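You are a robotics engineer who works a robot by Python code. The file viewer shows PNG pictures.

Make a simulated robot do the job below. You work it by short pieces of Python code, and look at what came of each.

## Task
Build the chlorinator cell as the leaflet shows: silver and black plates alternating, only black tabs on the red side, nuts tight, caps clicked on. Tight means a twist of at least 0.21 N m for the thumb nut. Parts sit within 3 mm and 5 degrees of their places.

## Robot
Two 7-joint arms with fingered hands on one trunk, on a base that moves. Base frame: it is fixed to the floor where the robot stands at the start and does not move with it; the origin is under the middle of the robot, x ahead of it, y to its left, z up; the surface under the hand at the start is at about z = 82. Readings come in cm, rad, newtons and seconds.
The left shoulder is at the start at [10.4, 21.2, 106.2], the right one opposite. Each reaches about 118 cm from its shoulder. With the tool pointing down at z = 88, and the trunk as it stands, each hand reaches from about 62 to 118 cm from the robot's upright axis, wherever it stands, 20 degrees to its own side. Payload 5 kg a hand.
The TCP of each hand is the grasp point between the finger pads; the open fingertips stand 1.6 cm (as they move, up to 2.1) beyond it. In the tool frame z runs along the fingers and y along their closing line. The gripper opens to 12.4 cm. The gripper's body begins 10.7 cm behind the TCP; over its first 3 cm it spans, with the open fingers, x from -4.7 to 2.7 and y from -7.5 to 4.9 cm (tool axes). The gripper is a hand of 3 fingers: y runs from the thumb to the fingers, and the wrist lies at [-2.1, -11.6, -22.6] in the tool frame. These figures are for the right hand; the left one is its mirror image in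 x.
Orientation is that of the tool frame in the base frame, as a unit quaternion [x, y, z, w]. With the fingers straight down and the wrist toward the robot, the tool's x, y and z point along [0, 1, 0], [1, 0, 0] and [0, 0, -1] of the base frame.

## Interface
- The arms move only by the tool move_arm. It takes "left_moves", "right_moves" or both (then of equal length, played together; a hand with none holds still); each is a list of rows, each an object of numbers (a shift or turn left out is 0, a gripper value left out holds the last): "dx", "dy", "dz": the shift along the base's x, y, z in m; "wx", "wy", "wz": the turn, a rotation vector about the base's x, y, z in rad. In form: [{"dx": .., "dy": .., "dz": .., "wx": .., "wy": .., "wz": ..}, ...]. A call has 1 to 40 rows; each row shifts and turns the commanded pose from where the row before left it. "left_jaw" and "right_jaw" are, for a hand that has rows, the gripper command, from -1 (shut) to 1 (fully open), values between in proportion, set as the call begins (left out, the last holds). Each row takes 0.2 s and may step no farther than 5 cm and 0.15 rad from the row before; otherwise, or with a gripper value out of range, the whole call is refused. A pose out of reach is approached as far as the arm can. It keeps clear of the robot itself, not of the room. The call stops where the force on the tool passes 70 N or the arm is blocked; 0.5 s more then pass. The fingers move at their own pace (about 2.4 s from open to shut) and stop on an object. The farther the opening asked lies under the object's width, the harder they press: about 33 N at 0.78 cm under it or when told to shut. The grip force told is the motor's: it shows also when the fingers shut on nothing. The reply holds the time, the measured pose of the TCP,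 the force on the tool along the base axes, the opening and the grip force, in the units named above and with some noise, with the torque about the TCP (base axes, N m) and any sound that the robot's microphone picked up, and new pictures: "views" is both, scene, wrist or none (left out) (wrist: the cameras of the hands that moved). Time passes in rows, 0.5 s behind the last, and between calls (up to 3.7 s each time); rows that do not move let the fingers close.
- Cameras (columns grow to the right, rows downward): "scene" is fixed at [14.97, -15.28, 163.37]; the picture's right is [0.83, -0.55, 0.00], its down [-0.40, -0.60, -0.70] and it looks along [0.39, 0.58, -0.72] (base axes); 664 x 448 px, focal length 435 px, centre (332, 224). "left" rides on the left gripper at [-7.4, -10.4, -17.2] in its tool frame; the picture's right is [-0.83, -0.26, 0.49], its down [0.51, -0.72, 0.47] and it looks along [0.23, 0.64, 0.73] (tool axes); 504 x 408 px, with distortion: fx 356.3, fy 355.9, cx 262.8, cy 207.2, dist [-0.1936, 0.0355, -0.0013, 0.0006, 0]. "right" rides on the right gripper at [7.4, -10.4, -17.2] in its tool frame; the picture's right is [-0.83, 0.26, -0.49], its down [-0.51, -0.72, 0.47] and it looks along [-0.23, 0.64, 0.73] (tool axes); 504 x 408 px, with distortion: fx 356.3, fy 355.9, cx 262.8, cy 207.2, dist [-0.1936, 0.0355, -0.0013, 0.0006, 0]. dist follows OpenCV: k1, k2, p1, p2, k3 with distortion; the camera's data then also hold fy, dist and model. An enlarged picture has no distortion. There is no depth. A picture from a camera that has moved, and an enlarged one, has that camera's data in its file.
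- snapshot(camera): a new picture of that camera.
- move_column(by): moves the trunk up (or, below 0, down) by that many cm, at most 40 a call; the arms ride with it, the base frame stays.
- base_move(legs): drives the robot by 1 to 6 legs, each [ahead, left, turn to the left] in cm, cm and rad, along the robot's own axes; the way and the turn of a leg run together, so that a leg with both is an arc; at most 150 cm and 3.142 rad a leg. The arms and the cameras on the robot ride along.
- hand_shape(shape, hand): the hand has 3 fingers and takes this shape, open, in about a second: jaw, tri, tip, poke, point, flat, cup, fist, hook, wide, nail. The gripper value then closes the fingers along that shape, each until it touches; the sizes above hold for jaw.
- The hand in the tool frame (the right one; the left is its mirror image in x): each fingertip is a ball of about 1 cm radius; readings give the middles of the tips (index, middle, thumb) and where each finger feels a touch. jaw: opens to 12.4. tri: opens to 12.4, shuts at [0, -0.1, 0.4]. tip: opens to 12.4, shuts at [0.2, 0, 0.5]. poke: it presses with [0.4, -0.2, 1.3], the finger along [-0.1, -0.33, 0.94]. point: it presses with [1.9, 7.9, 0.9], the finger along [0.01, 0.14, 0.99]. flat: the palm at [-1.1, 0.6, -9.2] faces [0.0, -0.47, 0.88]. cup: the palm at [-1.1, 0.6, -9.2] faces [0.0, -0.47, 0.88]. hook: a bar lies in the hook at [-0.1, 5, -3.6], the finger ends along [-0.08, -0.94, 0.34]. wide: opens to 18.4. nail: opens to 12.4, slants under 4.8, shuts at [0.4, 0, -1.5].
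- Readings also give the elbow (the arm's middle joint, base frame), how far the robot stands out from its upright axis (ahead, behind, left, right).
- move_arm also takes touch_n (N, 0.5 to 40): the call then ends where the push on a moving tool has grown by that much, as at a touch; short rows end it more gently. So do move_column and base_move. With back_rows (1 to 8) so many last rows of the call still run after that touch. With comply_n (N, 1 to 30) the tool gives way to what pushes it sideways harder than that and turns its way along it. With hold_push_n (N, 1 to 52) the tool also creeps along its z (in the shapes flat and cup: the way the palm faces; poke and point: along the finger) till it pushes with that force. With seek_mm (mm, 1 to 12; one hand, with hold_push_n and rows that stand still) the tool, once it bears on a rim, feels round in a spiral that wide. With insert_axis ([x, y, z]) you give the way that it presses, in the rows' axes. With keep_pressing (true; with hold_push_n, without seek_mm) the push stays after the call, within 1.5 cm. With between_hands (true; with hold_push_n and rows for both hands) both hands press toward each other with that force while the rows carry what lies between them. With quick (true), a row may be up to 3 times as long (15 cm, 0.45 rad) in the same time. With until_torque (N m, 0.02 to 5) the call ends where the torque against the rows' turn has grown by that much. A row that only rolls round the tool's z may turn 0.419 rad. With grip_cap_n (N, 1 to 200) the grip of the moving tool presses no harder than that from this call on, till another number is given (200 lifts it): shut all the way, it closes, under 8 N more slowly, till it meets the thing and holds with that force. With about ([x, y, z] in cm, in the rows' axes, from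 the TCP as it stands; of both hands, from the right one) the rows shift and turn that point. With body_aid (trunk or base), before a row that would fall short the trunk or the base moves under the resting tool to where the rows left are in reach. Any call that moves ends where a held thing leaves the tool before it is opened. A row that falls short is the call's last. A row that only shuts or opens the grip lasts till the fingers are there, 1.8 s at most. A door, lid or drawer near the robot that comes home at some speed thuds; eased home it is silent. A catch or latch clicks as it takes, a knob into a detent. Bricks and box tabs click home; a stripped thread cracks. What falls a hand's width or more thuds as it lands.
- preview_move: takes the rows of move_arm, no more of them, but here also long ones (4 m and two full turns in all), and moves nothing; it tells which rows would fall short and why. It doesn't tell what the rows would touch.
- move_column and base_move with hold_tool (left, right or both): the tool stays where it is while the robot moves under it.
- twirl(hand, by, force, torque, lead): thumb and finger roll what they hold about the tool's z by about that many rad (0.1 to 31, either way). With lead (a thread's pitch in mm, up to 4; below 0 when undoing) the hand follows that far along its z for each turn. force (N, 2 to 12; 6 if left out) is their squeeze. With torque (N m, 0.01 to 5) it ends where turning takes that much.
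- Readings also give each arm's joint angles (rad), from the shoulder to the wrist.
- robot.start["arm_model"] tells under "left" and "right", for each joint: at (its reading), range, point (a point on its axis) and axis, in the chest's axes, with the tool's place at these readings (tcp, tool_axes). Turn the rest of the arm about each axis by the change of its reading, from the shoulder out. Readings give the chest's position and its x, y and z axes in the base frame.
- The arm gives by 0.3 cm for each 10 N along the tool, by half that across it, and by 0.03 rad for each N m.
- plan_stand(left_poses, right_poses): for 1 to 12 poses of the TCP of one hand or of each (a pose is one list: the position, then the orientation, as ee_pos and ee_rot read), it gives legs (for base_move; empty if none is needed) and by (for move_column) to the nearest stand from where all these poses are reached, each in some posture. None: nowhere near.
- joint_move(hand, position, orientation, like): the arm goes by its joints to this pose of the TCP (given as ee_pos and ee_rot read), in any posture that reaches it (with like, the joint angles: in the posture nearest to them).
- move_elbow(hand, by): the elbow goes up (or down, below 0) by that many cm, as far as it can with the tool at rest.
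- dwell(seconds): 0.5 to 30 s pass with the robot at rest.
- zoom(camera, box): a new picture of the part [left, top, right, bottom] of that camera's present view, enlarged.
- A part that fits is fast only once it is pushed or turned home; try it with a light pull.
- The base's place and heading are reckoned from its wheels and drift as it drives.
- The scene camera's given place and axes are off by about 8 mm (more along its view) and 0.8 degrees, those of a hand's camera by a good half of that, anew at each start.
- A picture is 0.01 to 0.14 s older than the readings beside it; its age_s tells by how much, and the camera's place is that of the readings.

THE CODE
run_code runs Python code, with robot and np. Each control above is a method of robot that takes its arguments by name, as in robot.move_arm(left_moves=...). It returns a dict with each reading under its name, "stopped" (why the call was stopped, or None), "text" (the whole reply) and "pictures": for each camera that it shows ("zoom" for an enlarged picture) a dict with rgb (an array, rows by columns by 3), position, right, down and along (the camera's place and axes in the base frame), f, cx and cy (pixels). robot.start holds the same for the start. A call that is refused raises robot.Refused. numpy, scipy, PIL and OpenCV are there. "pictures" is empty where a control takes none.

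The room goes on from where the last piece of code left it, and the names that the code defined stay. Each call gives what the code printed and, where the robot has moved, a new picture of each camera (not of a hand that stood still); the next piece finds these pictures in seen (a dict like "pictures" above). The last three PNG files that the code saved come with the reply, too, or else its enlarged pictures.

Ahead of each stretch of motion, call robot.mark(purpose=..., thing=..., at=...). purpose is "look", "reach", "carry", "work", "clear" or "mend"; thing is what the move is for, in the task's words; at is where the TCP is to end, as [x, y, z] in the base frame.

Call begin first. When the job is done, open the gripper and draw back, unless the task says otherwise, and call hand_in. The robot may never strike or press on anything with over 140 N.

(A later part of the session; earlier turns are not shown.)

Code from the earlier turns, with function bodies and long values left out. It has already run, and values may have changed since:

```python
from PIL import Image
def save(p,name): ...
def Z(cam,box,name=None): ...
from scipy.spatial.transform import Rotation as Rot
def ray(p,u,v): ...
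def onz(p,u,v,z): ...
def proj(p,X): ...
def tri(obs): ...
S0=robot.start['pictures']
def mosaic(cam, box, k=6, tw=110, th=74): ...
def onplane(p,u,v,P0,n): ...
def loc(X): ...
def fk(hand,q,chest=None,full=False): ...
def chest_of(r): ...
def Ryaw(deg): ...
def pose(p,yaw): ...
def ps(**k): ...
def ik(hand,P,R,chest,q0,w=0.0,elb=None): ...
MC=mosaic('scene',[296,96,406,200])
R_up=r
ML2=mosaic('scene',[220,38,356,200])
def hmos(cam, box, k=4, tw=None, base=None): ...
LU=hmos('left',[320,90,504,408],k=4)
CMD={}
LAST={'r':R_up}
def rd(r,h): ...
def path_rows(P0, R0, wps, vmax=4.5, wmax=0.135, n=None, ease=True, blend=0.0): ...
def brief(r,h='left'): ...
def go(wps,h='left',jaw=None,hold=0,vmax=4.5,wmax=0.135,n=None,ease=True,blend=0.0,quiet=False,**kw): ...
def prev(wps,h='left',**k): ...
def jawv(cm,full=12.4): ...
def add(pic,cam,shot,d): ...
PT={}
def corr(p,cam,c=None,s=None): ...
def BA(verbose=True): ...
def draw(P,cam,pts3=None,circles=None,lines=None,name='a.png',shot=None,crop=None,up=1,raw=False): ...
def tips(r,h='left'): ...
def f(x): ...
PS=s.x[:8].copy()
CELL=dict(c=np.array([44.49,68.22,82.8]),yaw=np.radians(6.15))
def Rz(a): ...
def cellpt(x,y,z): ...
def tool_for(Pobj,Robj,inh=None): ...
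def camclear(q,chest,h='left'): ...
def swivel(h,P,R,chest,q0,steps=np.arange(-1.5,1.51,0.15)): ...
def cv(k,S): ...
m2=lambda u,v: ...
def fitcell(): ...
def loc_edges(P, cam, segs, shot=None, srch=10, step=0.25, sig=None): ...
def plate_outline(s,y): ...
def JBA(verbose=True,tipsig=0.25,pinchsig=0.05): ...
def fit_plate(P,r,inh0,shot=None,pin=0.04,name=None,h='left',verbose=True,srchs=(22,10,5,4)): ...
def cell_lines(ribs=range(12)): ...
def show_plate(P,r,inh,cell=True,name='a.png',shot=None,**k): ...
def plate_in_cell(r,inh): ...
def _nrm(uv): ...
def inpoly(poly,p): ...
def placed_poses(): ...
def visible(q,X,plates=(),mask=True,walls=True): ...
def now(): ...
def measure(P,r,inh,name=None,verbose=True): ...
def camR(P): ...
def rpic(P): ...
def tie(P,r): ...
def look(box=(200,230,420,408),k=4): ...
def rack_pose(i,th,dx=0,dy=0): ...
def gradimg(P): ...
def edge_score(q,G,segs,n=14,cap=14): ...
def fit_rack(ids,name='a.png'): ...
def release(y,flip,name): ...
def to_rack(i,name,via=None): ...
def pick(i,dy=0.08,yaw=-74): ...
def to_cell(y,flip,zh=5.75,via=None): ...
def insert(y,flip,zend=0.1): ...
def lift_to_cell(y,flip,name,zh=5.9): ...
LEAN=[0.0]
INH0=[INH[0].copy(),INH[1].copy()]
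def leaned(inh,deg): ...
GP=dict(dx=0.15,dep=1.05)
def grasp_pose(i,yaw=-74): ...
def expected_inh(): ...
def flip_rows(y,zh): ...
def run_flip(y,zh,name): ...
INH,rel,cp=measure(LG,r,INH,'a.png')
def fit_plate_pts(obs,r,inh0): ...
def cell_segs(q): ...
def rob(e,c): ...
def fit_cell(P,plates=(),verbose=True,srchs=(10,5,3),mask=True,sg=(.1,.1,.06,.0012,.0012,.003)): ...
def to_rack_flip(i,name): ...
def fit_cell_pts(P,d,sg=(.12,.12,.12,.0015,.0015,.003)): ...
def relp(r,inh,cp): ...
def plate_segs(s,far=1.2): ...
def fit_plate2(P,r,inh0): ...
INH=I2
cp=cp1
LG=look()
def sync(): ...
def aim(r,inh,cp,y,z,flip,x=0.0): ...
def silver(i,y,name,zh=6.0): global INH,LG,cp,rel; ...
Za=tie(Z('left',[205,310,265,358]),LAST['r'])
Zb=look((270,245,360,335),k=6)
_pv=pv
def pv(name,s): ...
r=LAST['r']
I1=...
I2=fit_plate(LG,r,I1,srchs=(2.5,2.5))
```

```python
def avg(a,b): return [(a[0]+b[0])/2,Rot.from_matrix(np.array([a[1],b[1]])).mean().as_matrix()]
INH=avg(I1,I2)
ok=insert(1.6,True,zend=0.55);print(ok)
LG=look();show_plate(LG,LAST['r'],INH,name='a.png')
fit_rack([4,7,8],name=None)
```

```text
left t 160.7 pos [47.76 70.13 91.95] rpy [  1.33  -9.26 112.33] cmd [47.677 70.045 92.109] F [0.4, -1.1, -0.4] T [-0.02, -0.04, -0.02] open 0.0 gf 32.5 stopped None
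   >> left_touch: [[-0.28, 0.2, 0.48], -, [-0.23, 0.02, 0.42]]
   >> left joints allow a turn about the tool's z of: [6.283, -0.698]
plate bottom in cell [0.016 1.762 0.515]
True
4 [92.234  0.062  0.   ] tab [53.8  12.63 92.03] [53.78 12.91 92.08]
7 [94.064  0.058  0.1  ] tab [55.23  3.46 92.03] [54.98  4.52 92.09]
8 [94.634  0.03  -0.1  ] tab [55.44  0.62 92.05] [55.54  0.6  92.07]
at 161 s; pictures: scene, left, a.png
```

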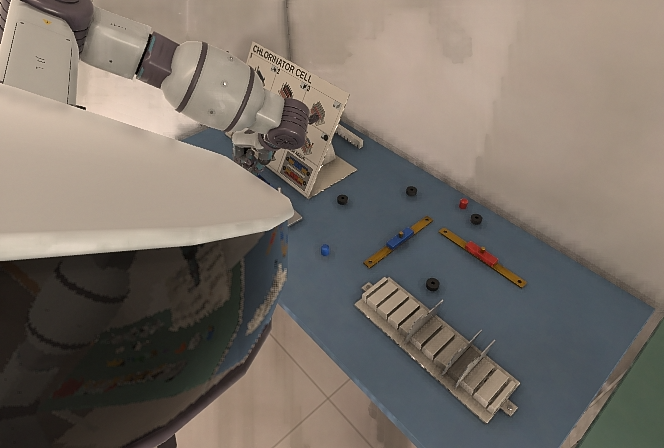

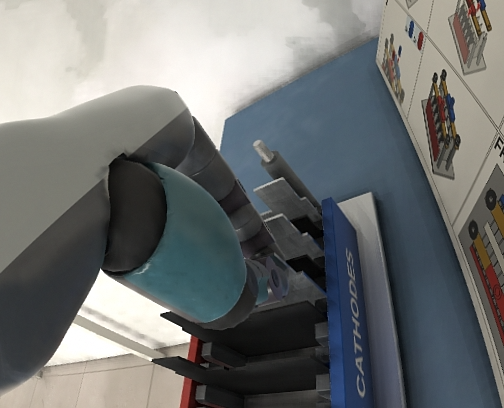

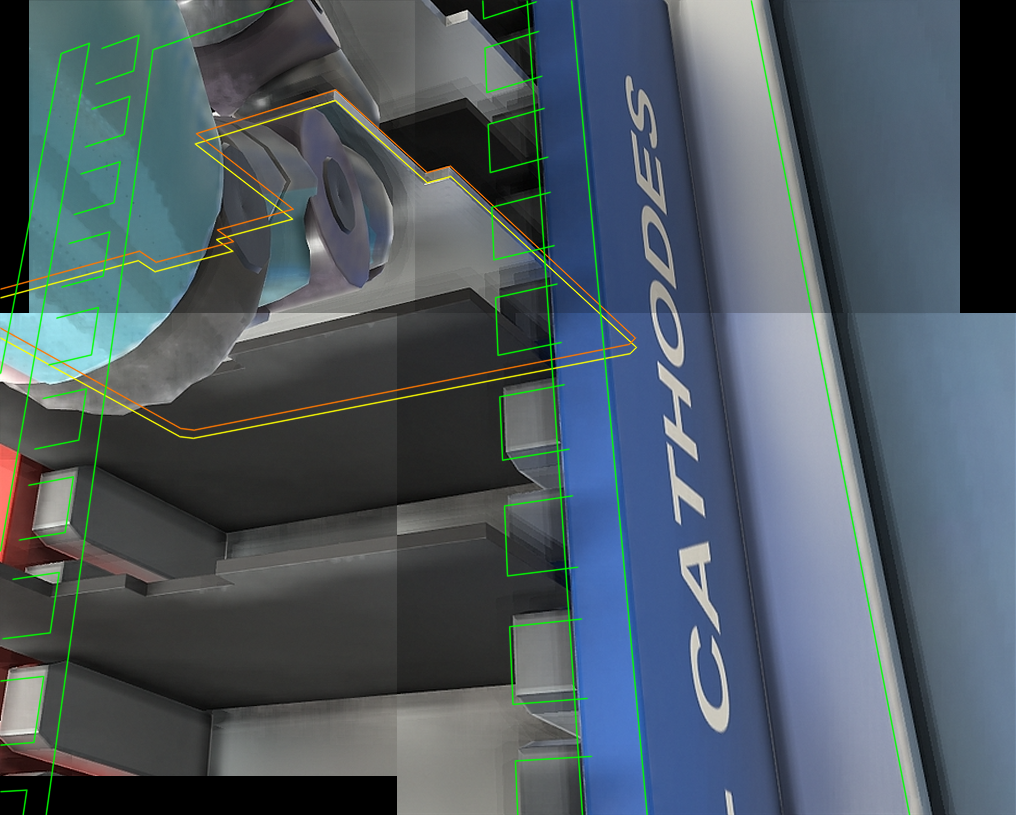

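```python
def silver(i,y,name,zh=6.6):
    global INH,LG,rel,cp,Za,Zb
    INH=expected_inh()
    r=to_rack_flip(i,name)
    if r['stopped'] or not pick(i,dy=0.0): return False
    print('pinch z from grasp',LAST['r']['left_ee_pos'][2]-.35-82.6)
    r=run_flip(y,zh,name)
    if r['stopped']: return False
    LG=look();INH=fit_plate2(LG,r,INH)
    pt,Rt=rd(r,'left');cp=fit_cell(LG,[(pt+Rt@INH[0],Rt@INH[1])],sg=(.12,.12,.12,.0015,.0015,.003))
    cp=(cp[0]+np.array([0.06,0,0.05]),cp[1]);relp(r,INH,cp)
    Za=tie(Z('left',[205,310,265,358]),r);Zb=look((270,245,360,335),k=6);save(Zb,'c.png');save(Za,'b.png')
    keep=dict(CELL);CELL['c']=cp[0];CELL['yaw']=np.arctan2(cp[1][1,0],cp[1][0,0]);show_plate(LG,r,INH,name='a.png');CELL.update(keep)
    return True
PIN=np.array([-0.2,0.05,0.35]);INH0[0]=INH0[0]
def expected_inh():
    R=INH0[1];c=np.array([-3.39+GP['dx']-0.15,0.05,8.48+1.05-GP['dep']]);return leaned([PIN-R@c,R],LEAN[0])
release(1.6,True,'third silver plate')
CMD['left'][0]=CMD['left'][0]+np.array([0.07,0.06,-0.15])
silver(4,-1.6,'fourth silver plate')
```

```text
left t 162.1 pos [47.68 70.08 92.1 ] rpy [  1.4   -9.52 112.35] cmd [47.677 70.045 92.109] F [-0.4, 0.2, 0.3] T [0.01, -0.06, 0.03] open 0.75 gf 0.1 stopped None
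   >> left joints allow a turn about the tool's z of: [6.283, -0.698]
[[-0.42, 1.11, 0.52], [1.23, -0.26, -7.08], [-0.03, -1.14, 0.21]]
left t 168.4 pos [54.14 12.77 95.06] rpy [  0.13   0.1  -73.79] cmd [54.102 12.681 95.   ] F [-0.2, 0.0, -0.1] T [-0.01, 0.01, 0.03] open 0.79 gf 0.0 stopped None
   >> left joints allow a turn about the tool's z of: [2.269, -2.443]
elbow [39.06, 46.99, 153.29] [-0.538, 2.553, 0.326, 2.169, 0.307, 0.084, 1.281]
at [54.08, 12.71, 91.41] want [54.102 12.681 91.504] F [-0.7, -0.3, -0.2] open 0.79
left t 171.7 pos [53.85 12.78 91.53] rpy [  0.11  -0.02 -73.67] cmd [54.102 12.681 91.404] F [0.6, 0.7, -0.3] T [-0.05, -0.01, 0.06] open 0.0 gf 33.6 stopped None
   >> left_touch: [[-0.24, 0.15, 0.39], -, [-0.08, 0.01, 0.43]]
   >> left joints allow a turn about the tool's z of: [1.92, -2.269]
[[-0.4, 0.59, 0.52], [1.32, -0.44, -6.28], [-0.02, -0.77, 0.4]]
pinch z from grasp 8.580000000000013
left t 178.5 pos [47.82 66.61 98.49] rpy [  0.83  -8.34 112.02] cmd [48.109 66.754 98.391] F [-0.4, -0.6, 0.0] T [0.0, -0.1, 0.0] open 0.0 gf 33.4 stopped None
   >> left_touch: [[-0.23, 0.19, 0.37], -, [-0.26, 0.02, 0.36]]
   >> left joints allow a turn about the tool's z of: [6.283, -1.222]
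elbow [23.7, 59.86, 152.63] [-0.258, 2.217, -0.126, 1.953, 1.382, -1.332, 2.644]
scores [5.2, 6.6, 8.0, 14.6, 7.7, 11.5, 10.9]
inliers [(61, 61), (41, 42), (5, 5), (10, 10), (0, 2), (2, 2), (2, 3), (1, 1)] rms 0.24
in hand [ 2.892 -0.048  8.958] eul [  8.038   4.121 -18.944] pinch in plate [-3.504  0.086  8.449]
cell fit: n 100 inl 96 shift [-0.072  0.09  -0.076] rot mrad [ 0.055 -0.526 -1.011]
plate in cell [-0.252 -1.635  6.82 ] [  0.427   0.575 176.877]
at 179 s; pictures: scene, left, c.png, b.png, a.png
```

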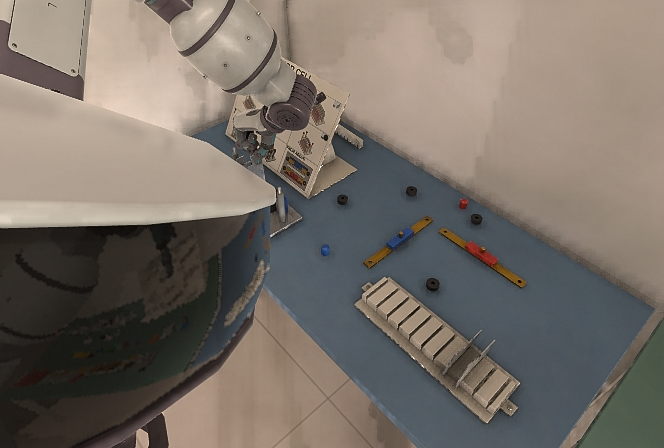

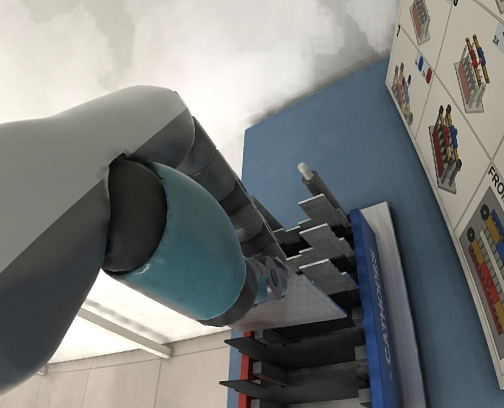

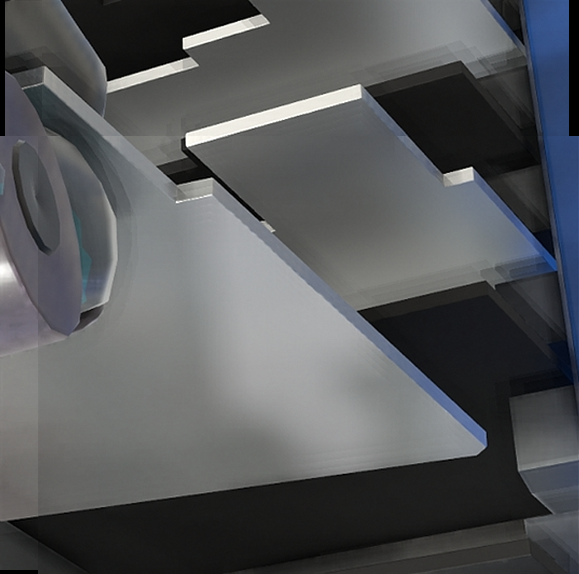

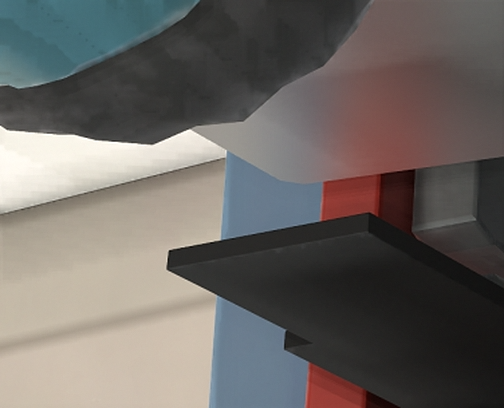

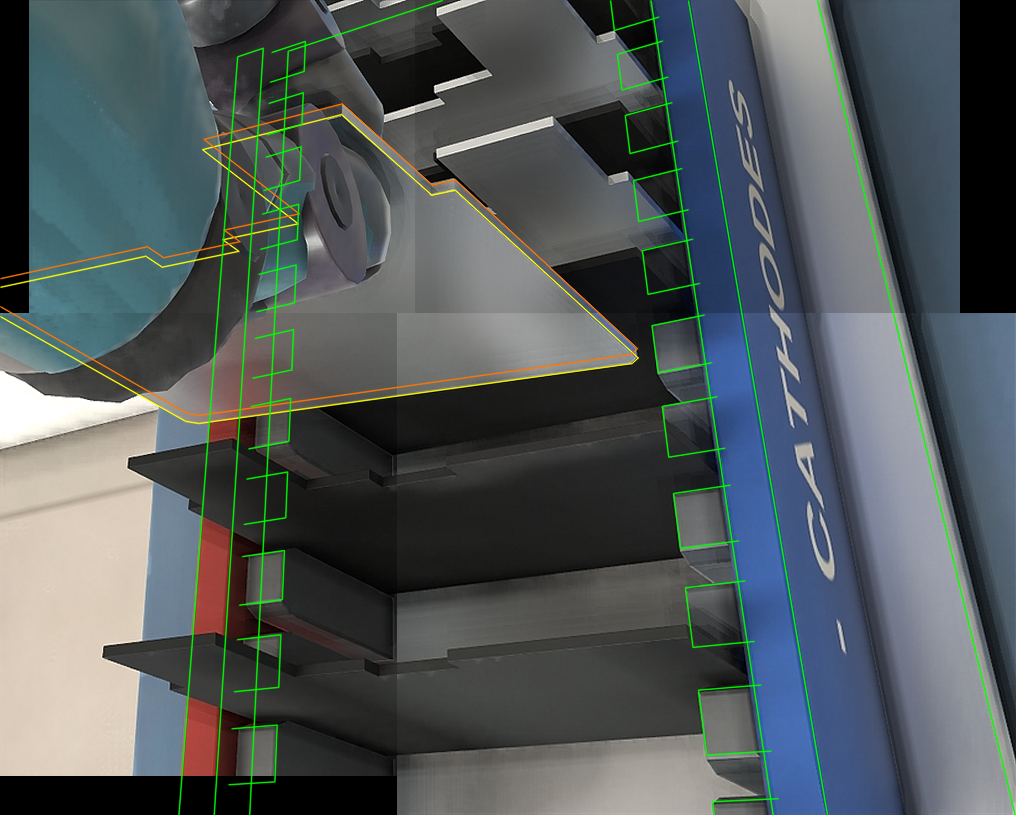

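```python
ok=insert(-1.6,True,zend=0.35);print(ok,LAST['r']['left_joint angles'],LAST['r']['left_elbow'])
LG=look();show_plate(LG,LAST['r'],INH,name='a.png')
fit_rack([7,8],name=None)
def rack_wps(i):
    Pg,Rg=grasp_pose(i);P0,R0=CMD['left']
    return [(np.array([P0[0],P0[1],99.5]),R0),(np.array([54,(P0[1]+Pg[1])/2,102.]),Ryaw(20)),(np.array([Pg[0],Pg[1]+2,100.]),Rg),(Pg,Rg),(Pg+[0,0,13],Rg)]
prev(rack_wps(7),blend=2.0,wmax=0.145)
```

```text
left t 181.6 pos [48.3  66.8  92.16] rpy [  1.21  -8.85 115.05] cmd [48.383 66.903 91.909] F [-1.0, 0.0, -1.1] T [0.0, 0.03, -0.03] open 0.0 gf 32.8 stopped None
   >> left_touch: [[-0.19, 0.19, 0.46], -, [-0.18, 0.1, 0.39]]
   >> left joints allow a turn about the tool's z of: [6.283, -1.222]
plate bottom in cell [ 0.147 -1.616  0.521]
True [-0.469, 2.213, -0.026, 1.869, 1.386, -1.299, 2.724] [28.0, 59.78, 148.58]
7 [93.63   0.058  0.1  ] tab [55.23  3.46 92.03] [54.98  4.52 92.09]
8 [94.202  0.03  -0.1  ] tab [55.44  0.62 92.05] [55.54  0.6  92.07]
every row is in reach
left fingertips at the last pose, as now bent (base frame): [[55.2, 2.6, 104.2], [56.6, 4.0, 111.8], [55.2, 4.1, 104.4]]
at 182 s; pictures: scene, left, a.png
```

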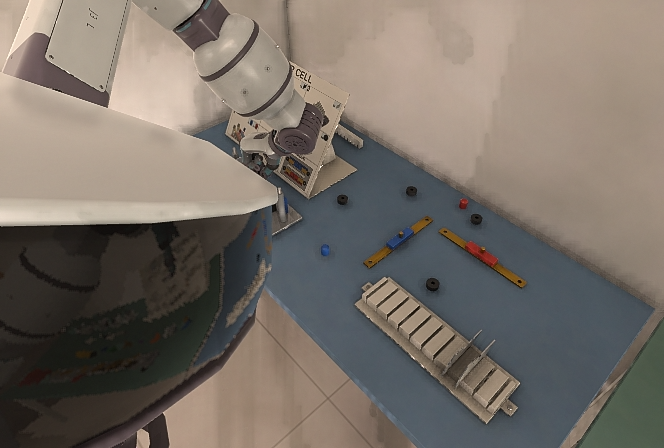

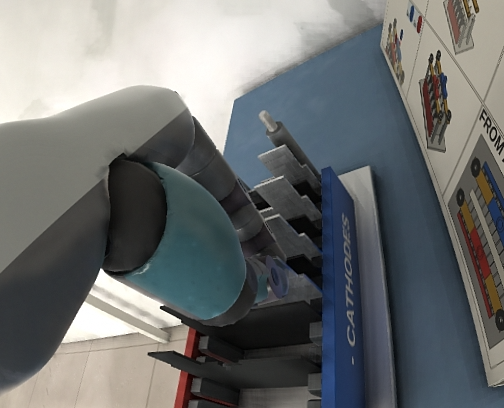

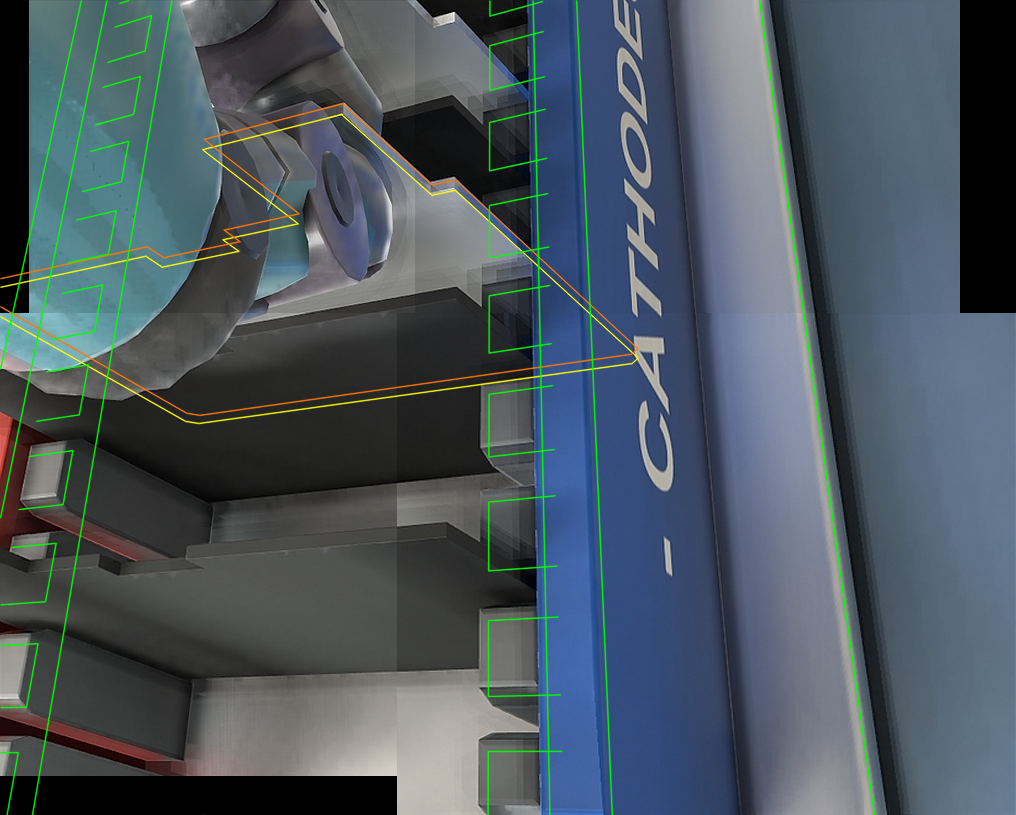

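```python
release(-1.6,True,'fourth silver plate')
silver(7,-4.8,'fifth silver plate')
```

```text
left t 183.2 pos [48.29 66.79 92.17] rpy [  1.23  -8.74 115.05] cmd [48.383 66.903 91.909] F [-0.1, 0.2, -0.7] T [0.02, -0.01, 0.0] open 0.34 gf 0.0 stopped None
   >> left joints allow a turn about the tool's z of: [6.283, -1.222]
[[-0.28, 1.15, 0.5], [1.19, -0.49, -6.29], [0.0, -1.27, 0.4]]
left t 190.0 pos [55.22  3.24 95.37] rpy [ -0.1    0.13 -74.02] cmd [55.537  3.504 95.   ] F [-1.3, 0.8, -1.9] T [-0.07, -0.09, 0.0] open 0.42 gf 0.0 stopped None
   >> left joints allow a turn about the tool's z of: [0.0, 0.0]
elbow [42.64, 47.38, 145.17] [-0.77, 2.512, 0.707, 2.124, 1.52, -0.251, 0.105]
at [55.35, 3.39, 91.63] want [55.537  3.504 91.506] F [-0.3, 1.6, 0.0] open 0.42
left t 193.2 pos [55.29  3.51 91.46] rpy [ -0.1    0.13 -73.9 ] cmd [55.537  3.504 91.406] F [-0.6, 2.4, 0.0] T [-0.02, -0.02, 0.03] open 0.0 gf 33.3 stopped None
   >> left_touch: [[-0.31, 0.05, 0.46], -, [-0.13, -0.08, 0.35]]
   >> left joints allow a turn about the tool's z of: [0.0, 0.0]
[[-0.39, 0.73, 0.48], [1.2, -0.47, -6.37], [0.02, -0.79, 0.35]]
pinch z from grasp 8.510000000000005
left t 200.0 pos [48.34 63.4  98.6 ] rpy [  0.84  -8.34 111.91] cmd [48.443 63.572 98.391] F [-0.4, 0.3, -0.8] T [0.03, -0.03, -0.01] open 0.0 gf 33.0 stopped None
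   >> left_touch: [[-0.19, 0.12, 0.39], -, [-0.19, -0.08, 0.36]]
   >> left joints allow a turn about the tool's z of: [5.236, -0.524]
elbow [15.11, 67.87, 134.17] [-0.567, 1.737, 0.606, 2.004, 1.079, -1.892, 2.51]
scores [4.7, 7.4, 6.6, 16.4, 7.1, 11.5, 9.9]
inliers [(61, 61), (41, 42), (5, 5), (10, 10), (0, 2), (2, 2), (3, 3), (2, 2)] rms 0.3
in hand [ 3.036 -0.123  9.004] eul [  7.444   2.993 -17.097] pinch in plate [-3.49  -0.008  8.556]
cell fit: n 76 inl 73 shift [-0.07   0.176 -0.115] rot mrad [ 0.087 -0.534  0.027]
plate in cell [-0.195 -5.065  6.916] [ -0.273  -0.305 178.682]
at 200 s; pictures: scene, left, c.png, b.png, a.png
```

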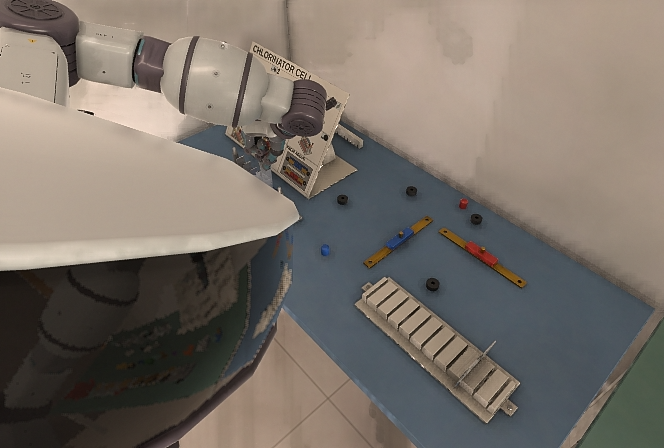

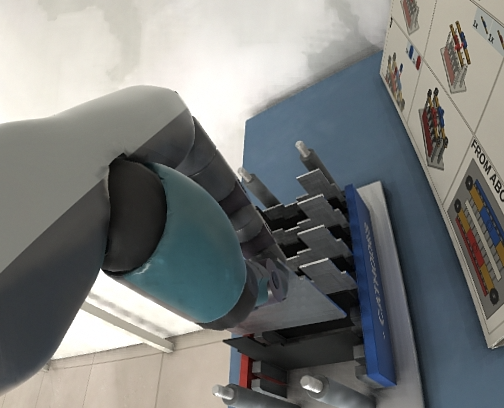

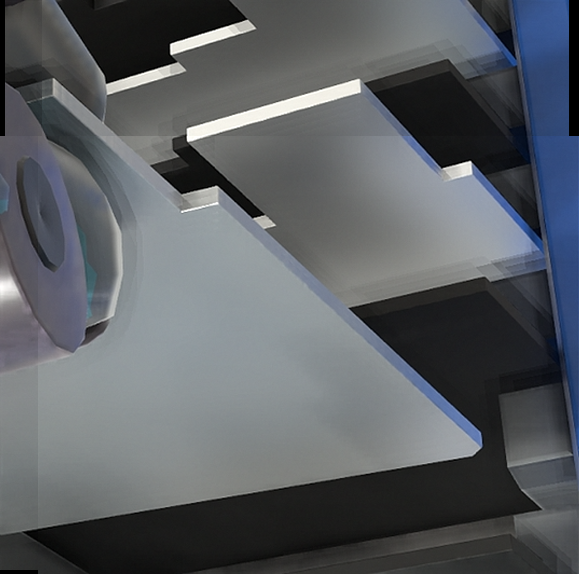

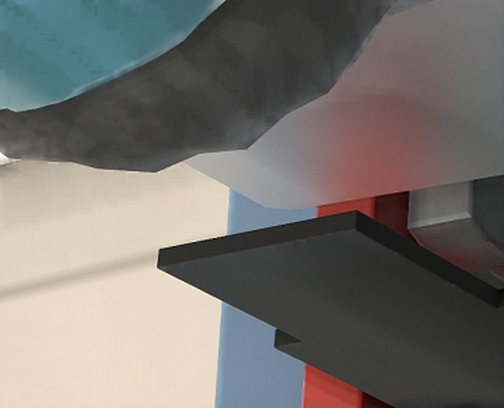

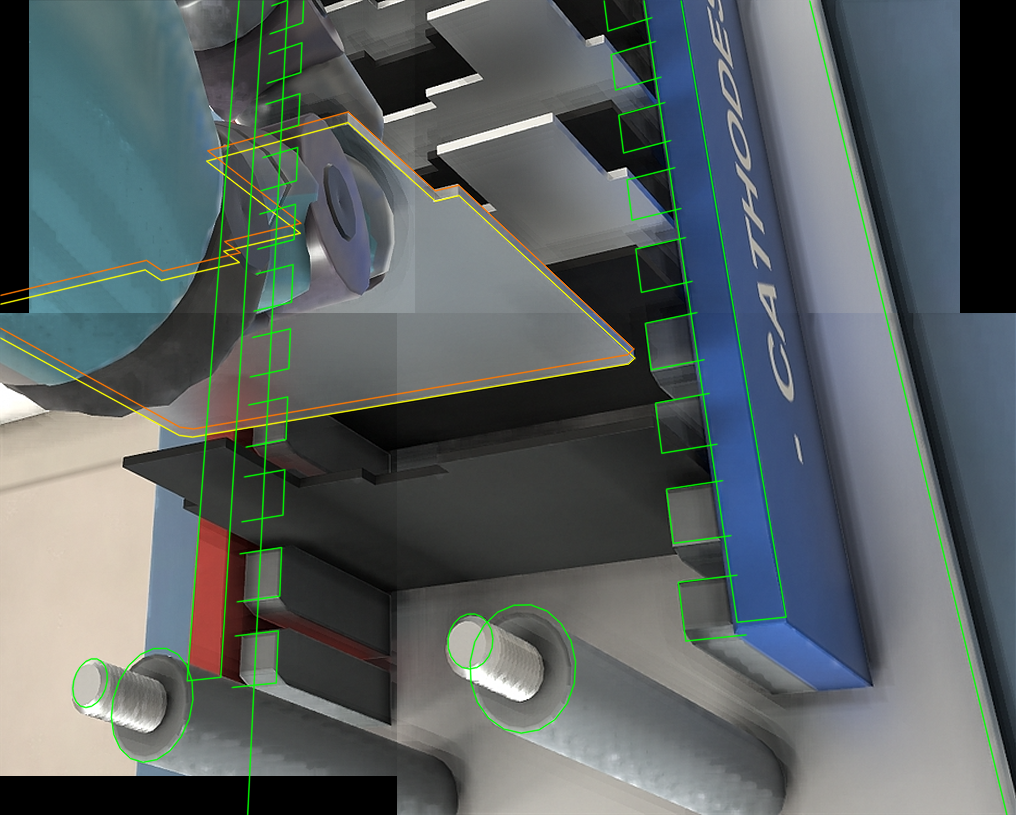

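```python
ok=insert(-4.8,True,zend=0.3);print(ok)
fit_rack([8],name=None)
if ok:
    JO=jawv(0.75)
    release(-4.8,True,'fifth silver plate')
    GP.update(dx=0.3,dep=0.8)
    silver(8,-8.0,'sixth silver plate',zh=6.5)
```

```text
left t 203.2 pos [48.31 63.86 92.12] rpy [  0.69  -8.1  113.09] cmd [48.538 63.93  91.844] F [0.2, -0.7, 0.5] T [-0.06, -0.05, -0.02] open 0.0 gf 32.7 stopped None
   >> left_touch: [[-0.25, 0.11, 0.41], -, [-0.05, -0.16, 0.36]]
   >> left joints allow a turn about the tool's z of: [5.236, -0.524]
plate bottom in cell [-0.152 -4.702  0.422]
True
8 [90.34   0.062 -0.1  ] tab [55.49  0.32 92.03] [55.54  0.6  92.07]
left t 204.6 pos [48.3  63.86 92.13] rpy [  0.8   -8.12 113.08] cmd [48.538 63.93  91.844] F [0.1, 0.1, -0.6] T [-0.01, 0.03, -0.01] open 0.9 gf 0.1 stopped None
   >> left joints allow a turn about the tool's z of: [5.236, -0.524]
[[-0.28, 1.24, 0.45], [1.13, -0.36, -6.8], [0.03, -1.26, 0.24]]
left t 211.0 pos [55.82  0.33 95.2 ] rpy [  0.05   0.34 -74.13] cmd [55.991  0.386 95.   ] F [-0.1, -0.5, 0.6] T [-0.01, 0.01, -0.06] open 0.76 gf 0.1 stopped None
   >> left joints allow a turn about the tool's z of: [0.0, 0.0]
elbow [43.59, 47.34, 142.55] [-0.803, 2.513, 0.824, 2.124, 1.447, -0.344, 0.197]
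at [55.75, 0.3, 91.78] want [55.991  0.386 91.653] F [-0.3, 0.5, -0.3] open 0.76
left t 214.0 pos [55.73  0.45 91.68] rpy [  0.03   0.23 -74.02] cmd [55.991  0.386 91.553] F [-0.1, 1.4, 0.0] T [-0.04, -0.01, 0.05] open 0.01 gf 33.5 stopped None
   >> left_touch: [[-0.24, 0.04, 0.4], -, [-0.06, -0.05, 0.37]]
   >> left joints allow a turn about the tool's z of: [0.0, 0.0]
[[-0.44, 0.7, 0.51], [1.18, -0.44, -6.33], [-0.01, -0.82, 0.29]]
pinch z from grasp 8.730000000000018
left t 221.0 pos [48.45 60.29 98.68] rpy [  1.08  -8.27 112.  ] cmd [48.579 60.369 98.441] F [0.5, 0.1, -0.2] T [0.03, -0.05, 0.03] open 0.01 gf 33.0 stopped None
   >> left_touch: [[-0.21, 0.14, 0.43], -, [-0.15, -0.07, 0.39]]
   >> left joints allow a turn about the tool's z of: [5.411, -0.349]
elbow [17.71, 66.97, 137.97] [-0.368, 1.845, 0.386, 2.054, 1.192, -1.836, 2.615]
scores [4.6, 6.5, 5.6, 13.4, 6.5, 9.9, 6.7]
inliers [(61, 61), (42, 42), (5, 5), (10, 10), (0, 2), (2, 2), (3, 3), (1, 2)] rms 0.2
in hand [ 3.059 -0.122  9.3  ] eul [  7.25    3.113 -17.097] pinch in plate [-3.546 -0.007  8.841]
cell fit: n 43 inl 40 shift [-0.058  0.117  0.063] rot mrad [-0.141 -0.119  0.209]
plate in cell [-0.501 -8.107  6.536] [ -0.344  -0.369 178.786]
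at 221 s; pictures: scene, left, c.png, b.png, a.png
```

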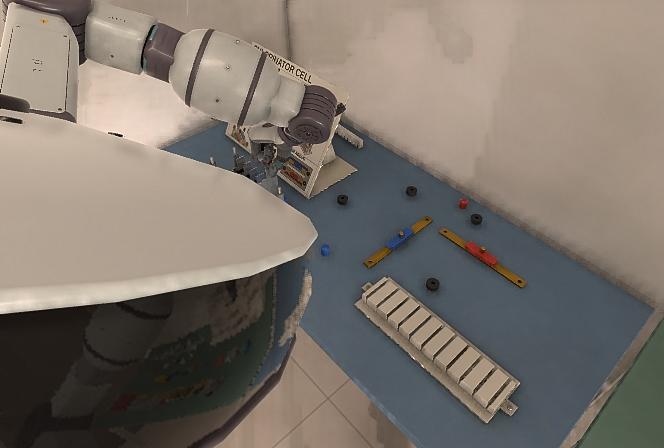

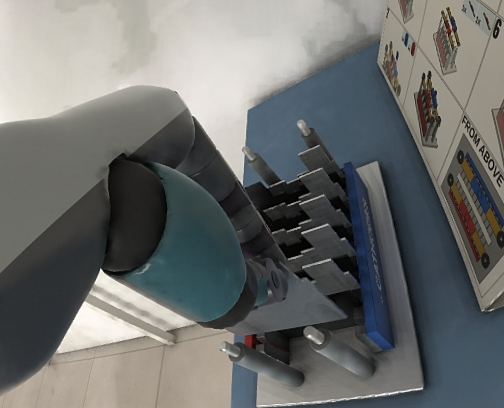

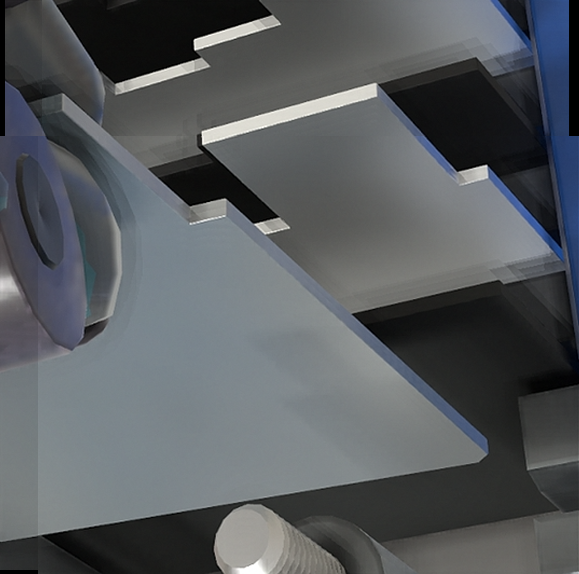

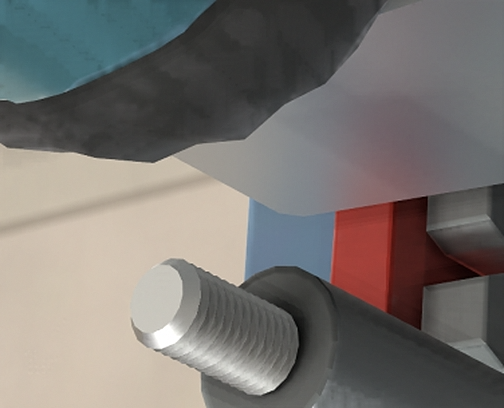

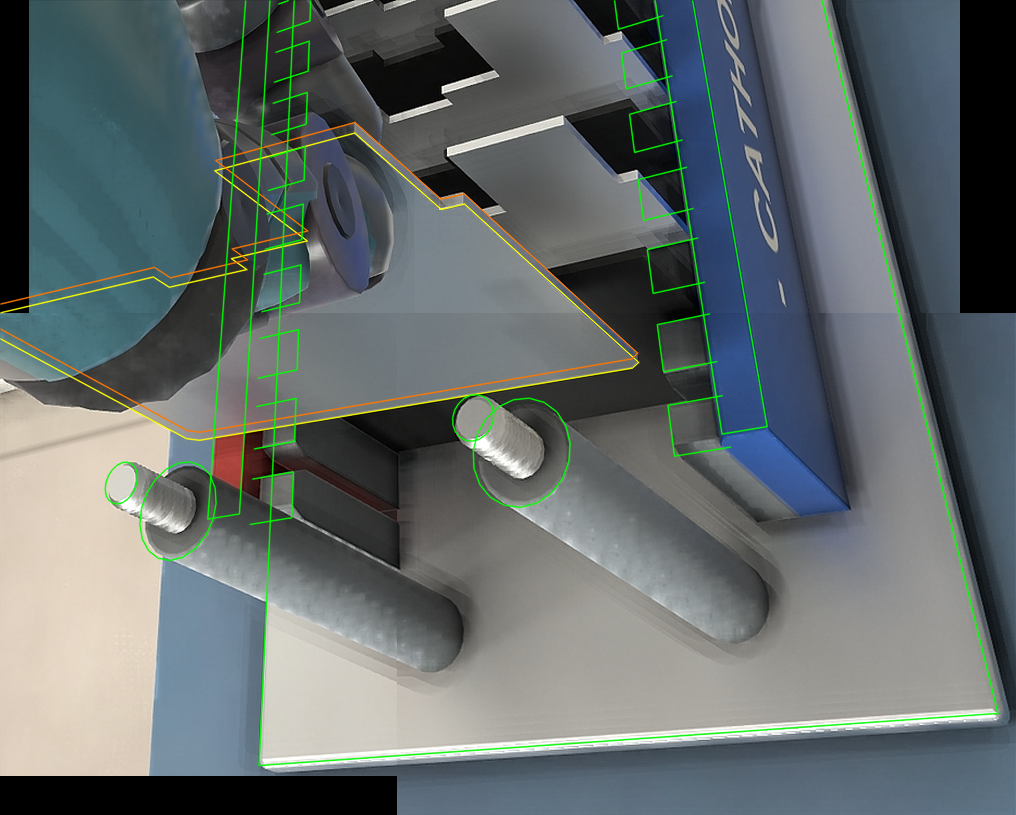

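```python
ok=insert(-8.0,True,zend=3.0);print(ok)
if ok:
    JO=jawv(0.6);release(-8.0,True,'sixth silver plate')
LG=look((200,150,440,408))
draw(LG,'left',lines=[plate_outline(PS,PS[3]/2)@R.T+o for o,R in placed_poses()[-3:]],name='a.png')
```

```text
left t 223.1 pos [48.58 60.5  95.28] rpy [  0.77  -7.76 112.95] cmd [48.969 60.627 94.988] F [0.9, 0.7, -0.3] T [-0.02, -0.05, 0.04] open 0.01 gf 33.0 stopped None
   >> left_touch: [[-0.19, 0.14, 0.31], -, [-0.25, -0.04, 0.37]]
   >> left joints allow a turn about the tool's z of: [5.411, -0.349]
plate bottom in cell [-0.283 -8.029  3.108]
True
left t 224.6 pos [48.6  60.51 95.26] rpy [  0.64  -7.74 113.09] cmd [48.969 60.627 94.988] F [-0.4, 0.0, -0.9] T [-0.04, 0.02, 0.02] open 0.61 gf 0.0 stopped None
   >> left joints allow a turn about the tool's z of: [5.411, -0.349]
[[-0.32, 1.36, 0.54], [1.13, -0.59, -6.16], [0.13, -1.27, 0.33]]
at 225 s; pictures: scene, left, a.png
```

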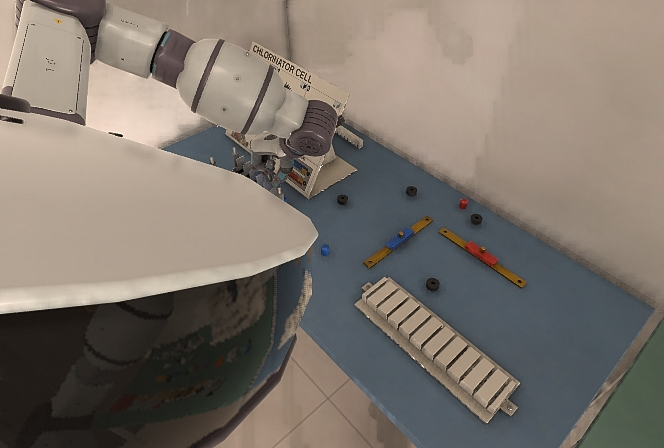

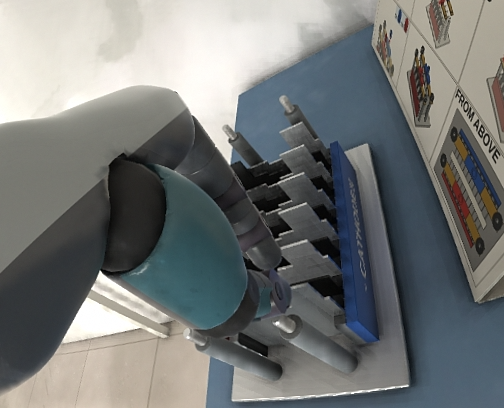

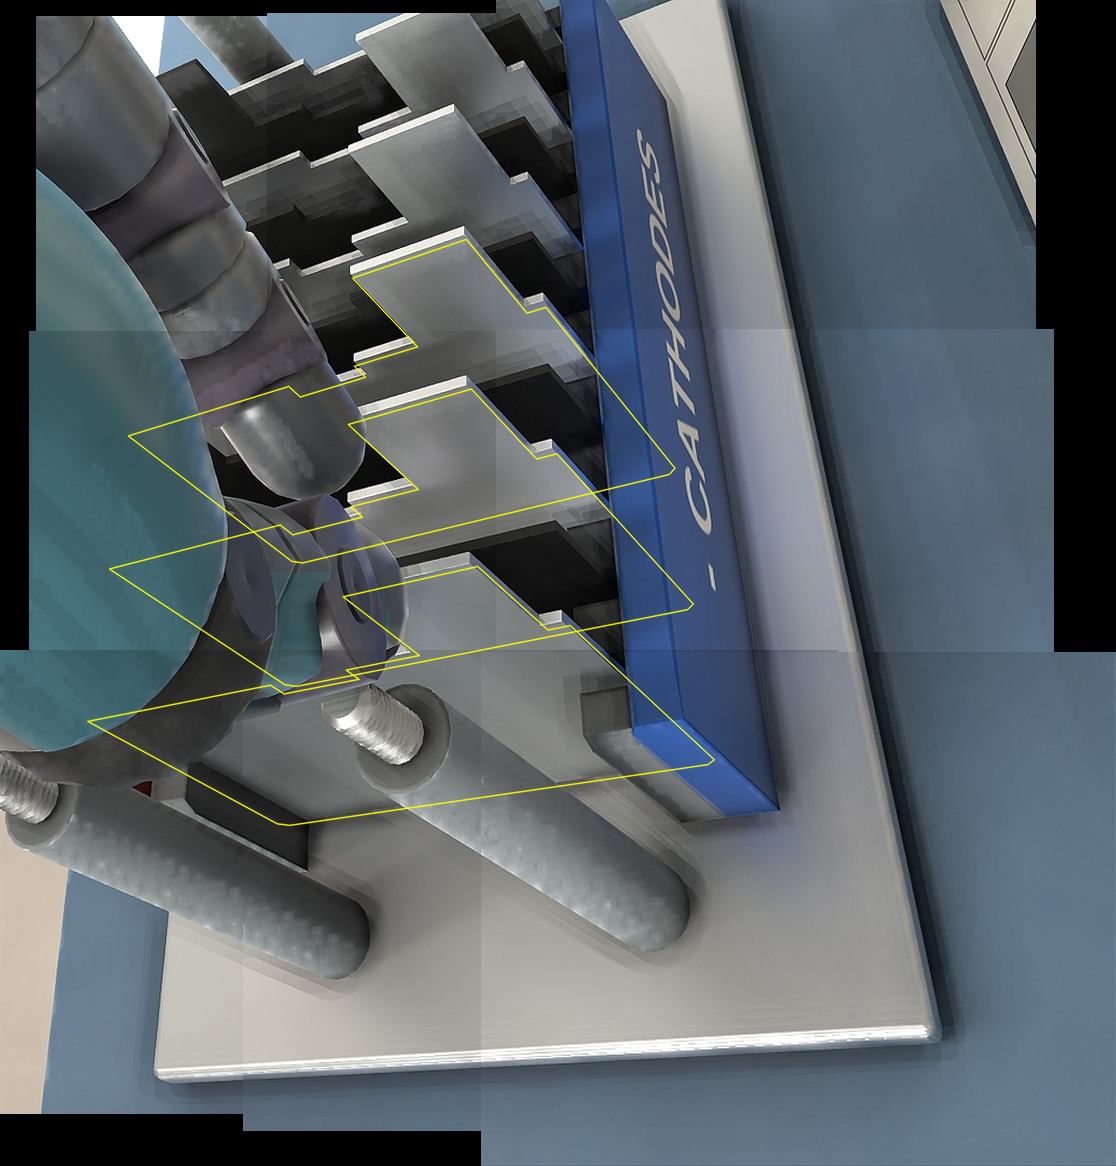

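```python
print({k:PT[k].round(2) for k in ['bh_near','bh_far','rh_l','rh_r','rstud','bstud','nutA','nutB','nutC','nutD','bcap','rcap']})
q=corr(MC,'scene');zt=82.05
Image.fromarray(MC['rgb'][130:350,220:440]).resize((1100,1100),Image.BICUBIC).save('a.png')
print('foot',onz(q,77,616,zt),onz(q,368,442,zt),onz(q,240,353,zt+.3),'strut',onz(q,241,374,zt+.3),onz(q,160,416,zt+.3))
print('table back edge',onz(q,262,148,zt),onz(q,659,380,zt))
qs=corr(S0['scene'],'scene');print('back edge right',onz(qs,655,308,zt),onz(qs,470,197,zt),'left',onz(qs,142,156,zt),onz(qs,228,122,zt))
qL=corr(ML2,'scene')
p0=onz(qL,528,965,zt);p1=onz(qL,33,578,zt);n=(p1-p0)/np.linalg.norm(p1-p0)
print('leaflet',p0,p1,onplane(qL,778,337,p0,n),onplane(qL,195,20,p1,n))
Image.fromarray(R_up['pictures'].get('left',{'rgb':LU['rgb']})['rgb']).save('b.png') if False else None
```

```text
{'bh_near': array([59.74, 34.39, 82.37]), 'bh_far': array([80.74, 37.38, 82.38]), 'rh_l': array([81.7 , 31.59, 82.37]), 'rh_r': array([84.76, 10.6 , 82.38]), 'rstud': array([83.2, 21.1, 85. ]), 'bstud': array([70.26, 35.91, 84.93]), 'nutA': array([66.47, 55.69, 83.66]), 'nutB': array([84.34, 47.79, 83.66]), 'nutC': array([91.03, 30.  , 83.66]), 'nutD': array([67.16, 20.85, 83.67]), 'bcap': array([52.64, 43.27, 84.29]), 'rcap': array([92.5 , 36.04, 84.3 ])}
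foot [59.488 62.097 82.05 ] [78.145 64.833 82.05 ] [76.734 74.046 82.35 ] strut [75.79  72.568 82.35 ] [70.514 72.013 82.35 ]
table back edge [88.702 89.417 82.05 ] [93.365 60.573 82.05 ]
back edge right [104.04 -10.71  82.05] [97.02  37.602 82.05 ] left [ 26.991 107.408  82.05 ] [ 56.916 109.925  82.05 ]
leaflet [59.261 62.168 82.05 ] [ 53.199 103.696  82.05 ] [ 74.118  64.337 108.268] [ 67.974 105.853 108.24 ]
at 225 s; pictures: a.png
```

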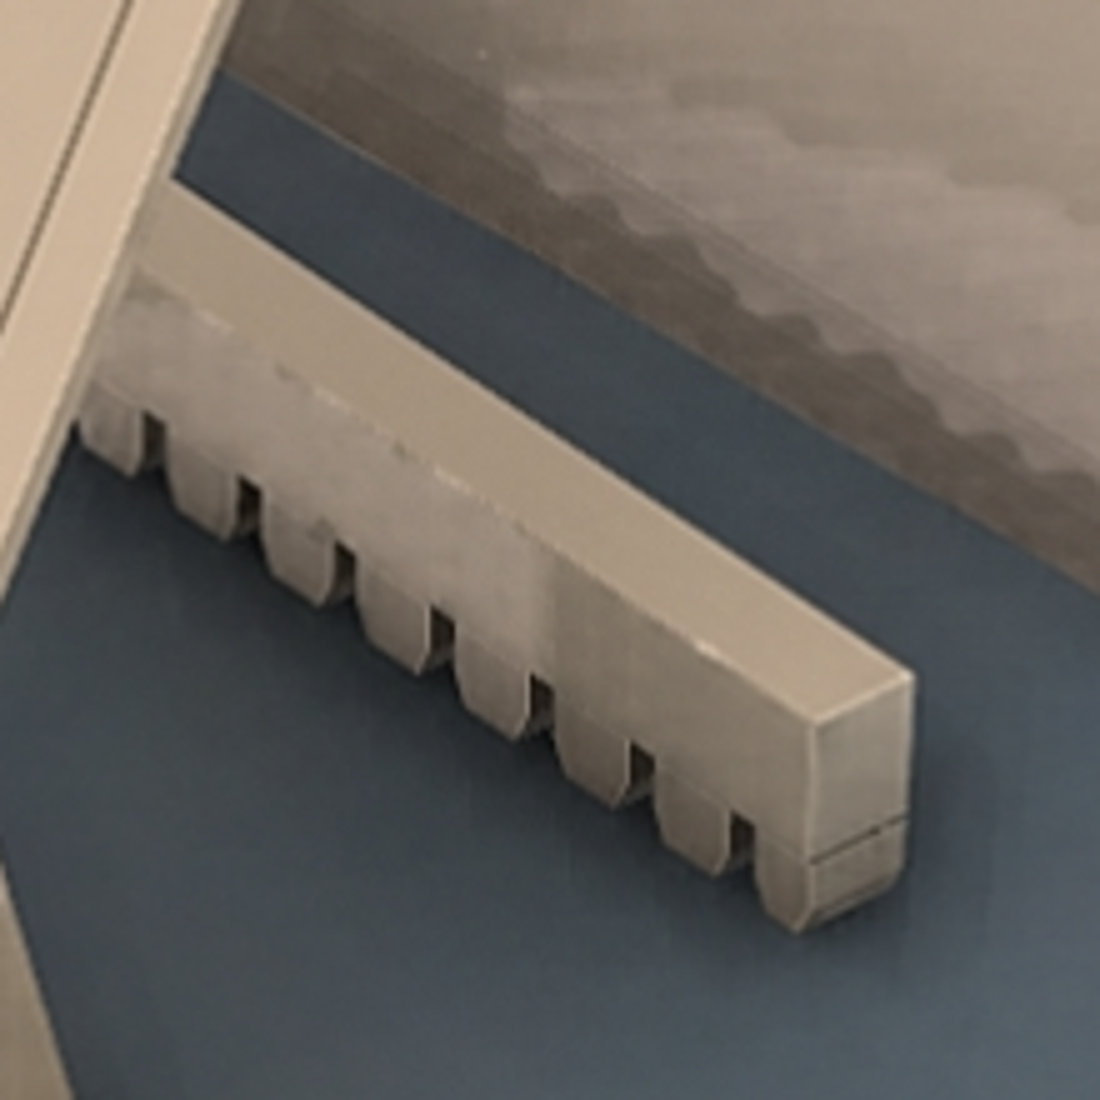

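```python
m5=lambda u,v:((u+.5)/5-.5+220,(v+.5)/5-.5+130)
zt=82.0
tb=np.array([onz(q,*m5(u,v),zt) for u,v in [(795,932),(716,876),(614,806),(514,739),(417,672),(320,605),(225,540),(130,476)]]);print(tb,np.linalg.norm(np.diff(tb,axis=0),axis=1))
d=tb[-1]-tb[1];a=np.arctan2(d[1],d[0]);print(np.degrees(a));ey_=d/np.linalg.norm(d);ex_=np.array([ey_[1],-ey_[0],0])
for uv in [(815,722),(809,865),(733,812),(752,825),(630,738),(653,752),(140,270)]:
    X=onplane(q,*m5(*uv),tb[0],ex_)-tb[0];print(uv,round(X@ey_,2),round(X[2],2))
T0=onplane(q,*m5(815,722),tb[0],ex_);T1=onz(q,*m5(913,675),T0[2]);print(T0,T1,(T1-T0)@ex_,(T1-T0)@ey_)
```

```text
[[84.805 72.995 82.   ]
 [84.699 74.253 82.   ]
 [84.537 75.864 82.   ]
 [84.358 77.439 82.   ]
 [84.205 79.015 82.   ]
 [84.049 80.61  82.   ]
 [83.888 82.182 82.   ]
 [83.714 83.757 82.   ]] [1.263 1.619 1.585 1.583 1.603 1.58  1.585]
95.91549944498921
(815, 722) -0.13 2.72
(809, 865) -0.16 0.94
(733, 812) 1.03 0.96
(752, 825) 0.73 0.96
(630, 738) 2.65 1.01
(653, 752) 2.28 1.03
(140, 270) 10.65 2.73
[84.819 72.861 84.723] [86.153 72.96  84.723] 1.3367756314445718 -0.039602720220208706
at 225 s; pictures: none, as the robot has not moved
```

```python
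RW=hmos('right',[50,140,220,408],k=3);save(RW,'a.png')
SW=Z('scene',[560,270,664,400],'b.png')
SW2=Z('scene',[230,0,400,115],'c.png')
```

```text
at 225 s; pictures: a.png, b.png, c.png
```

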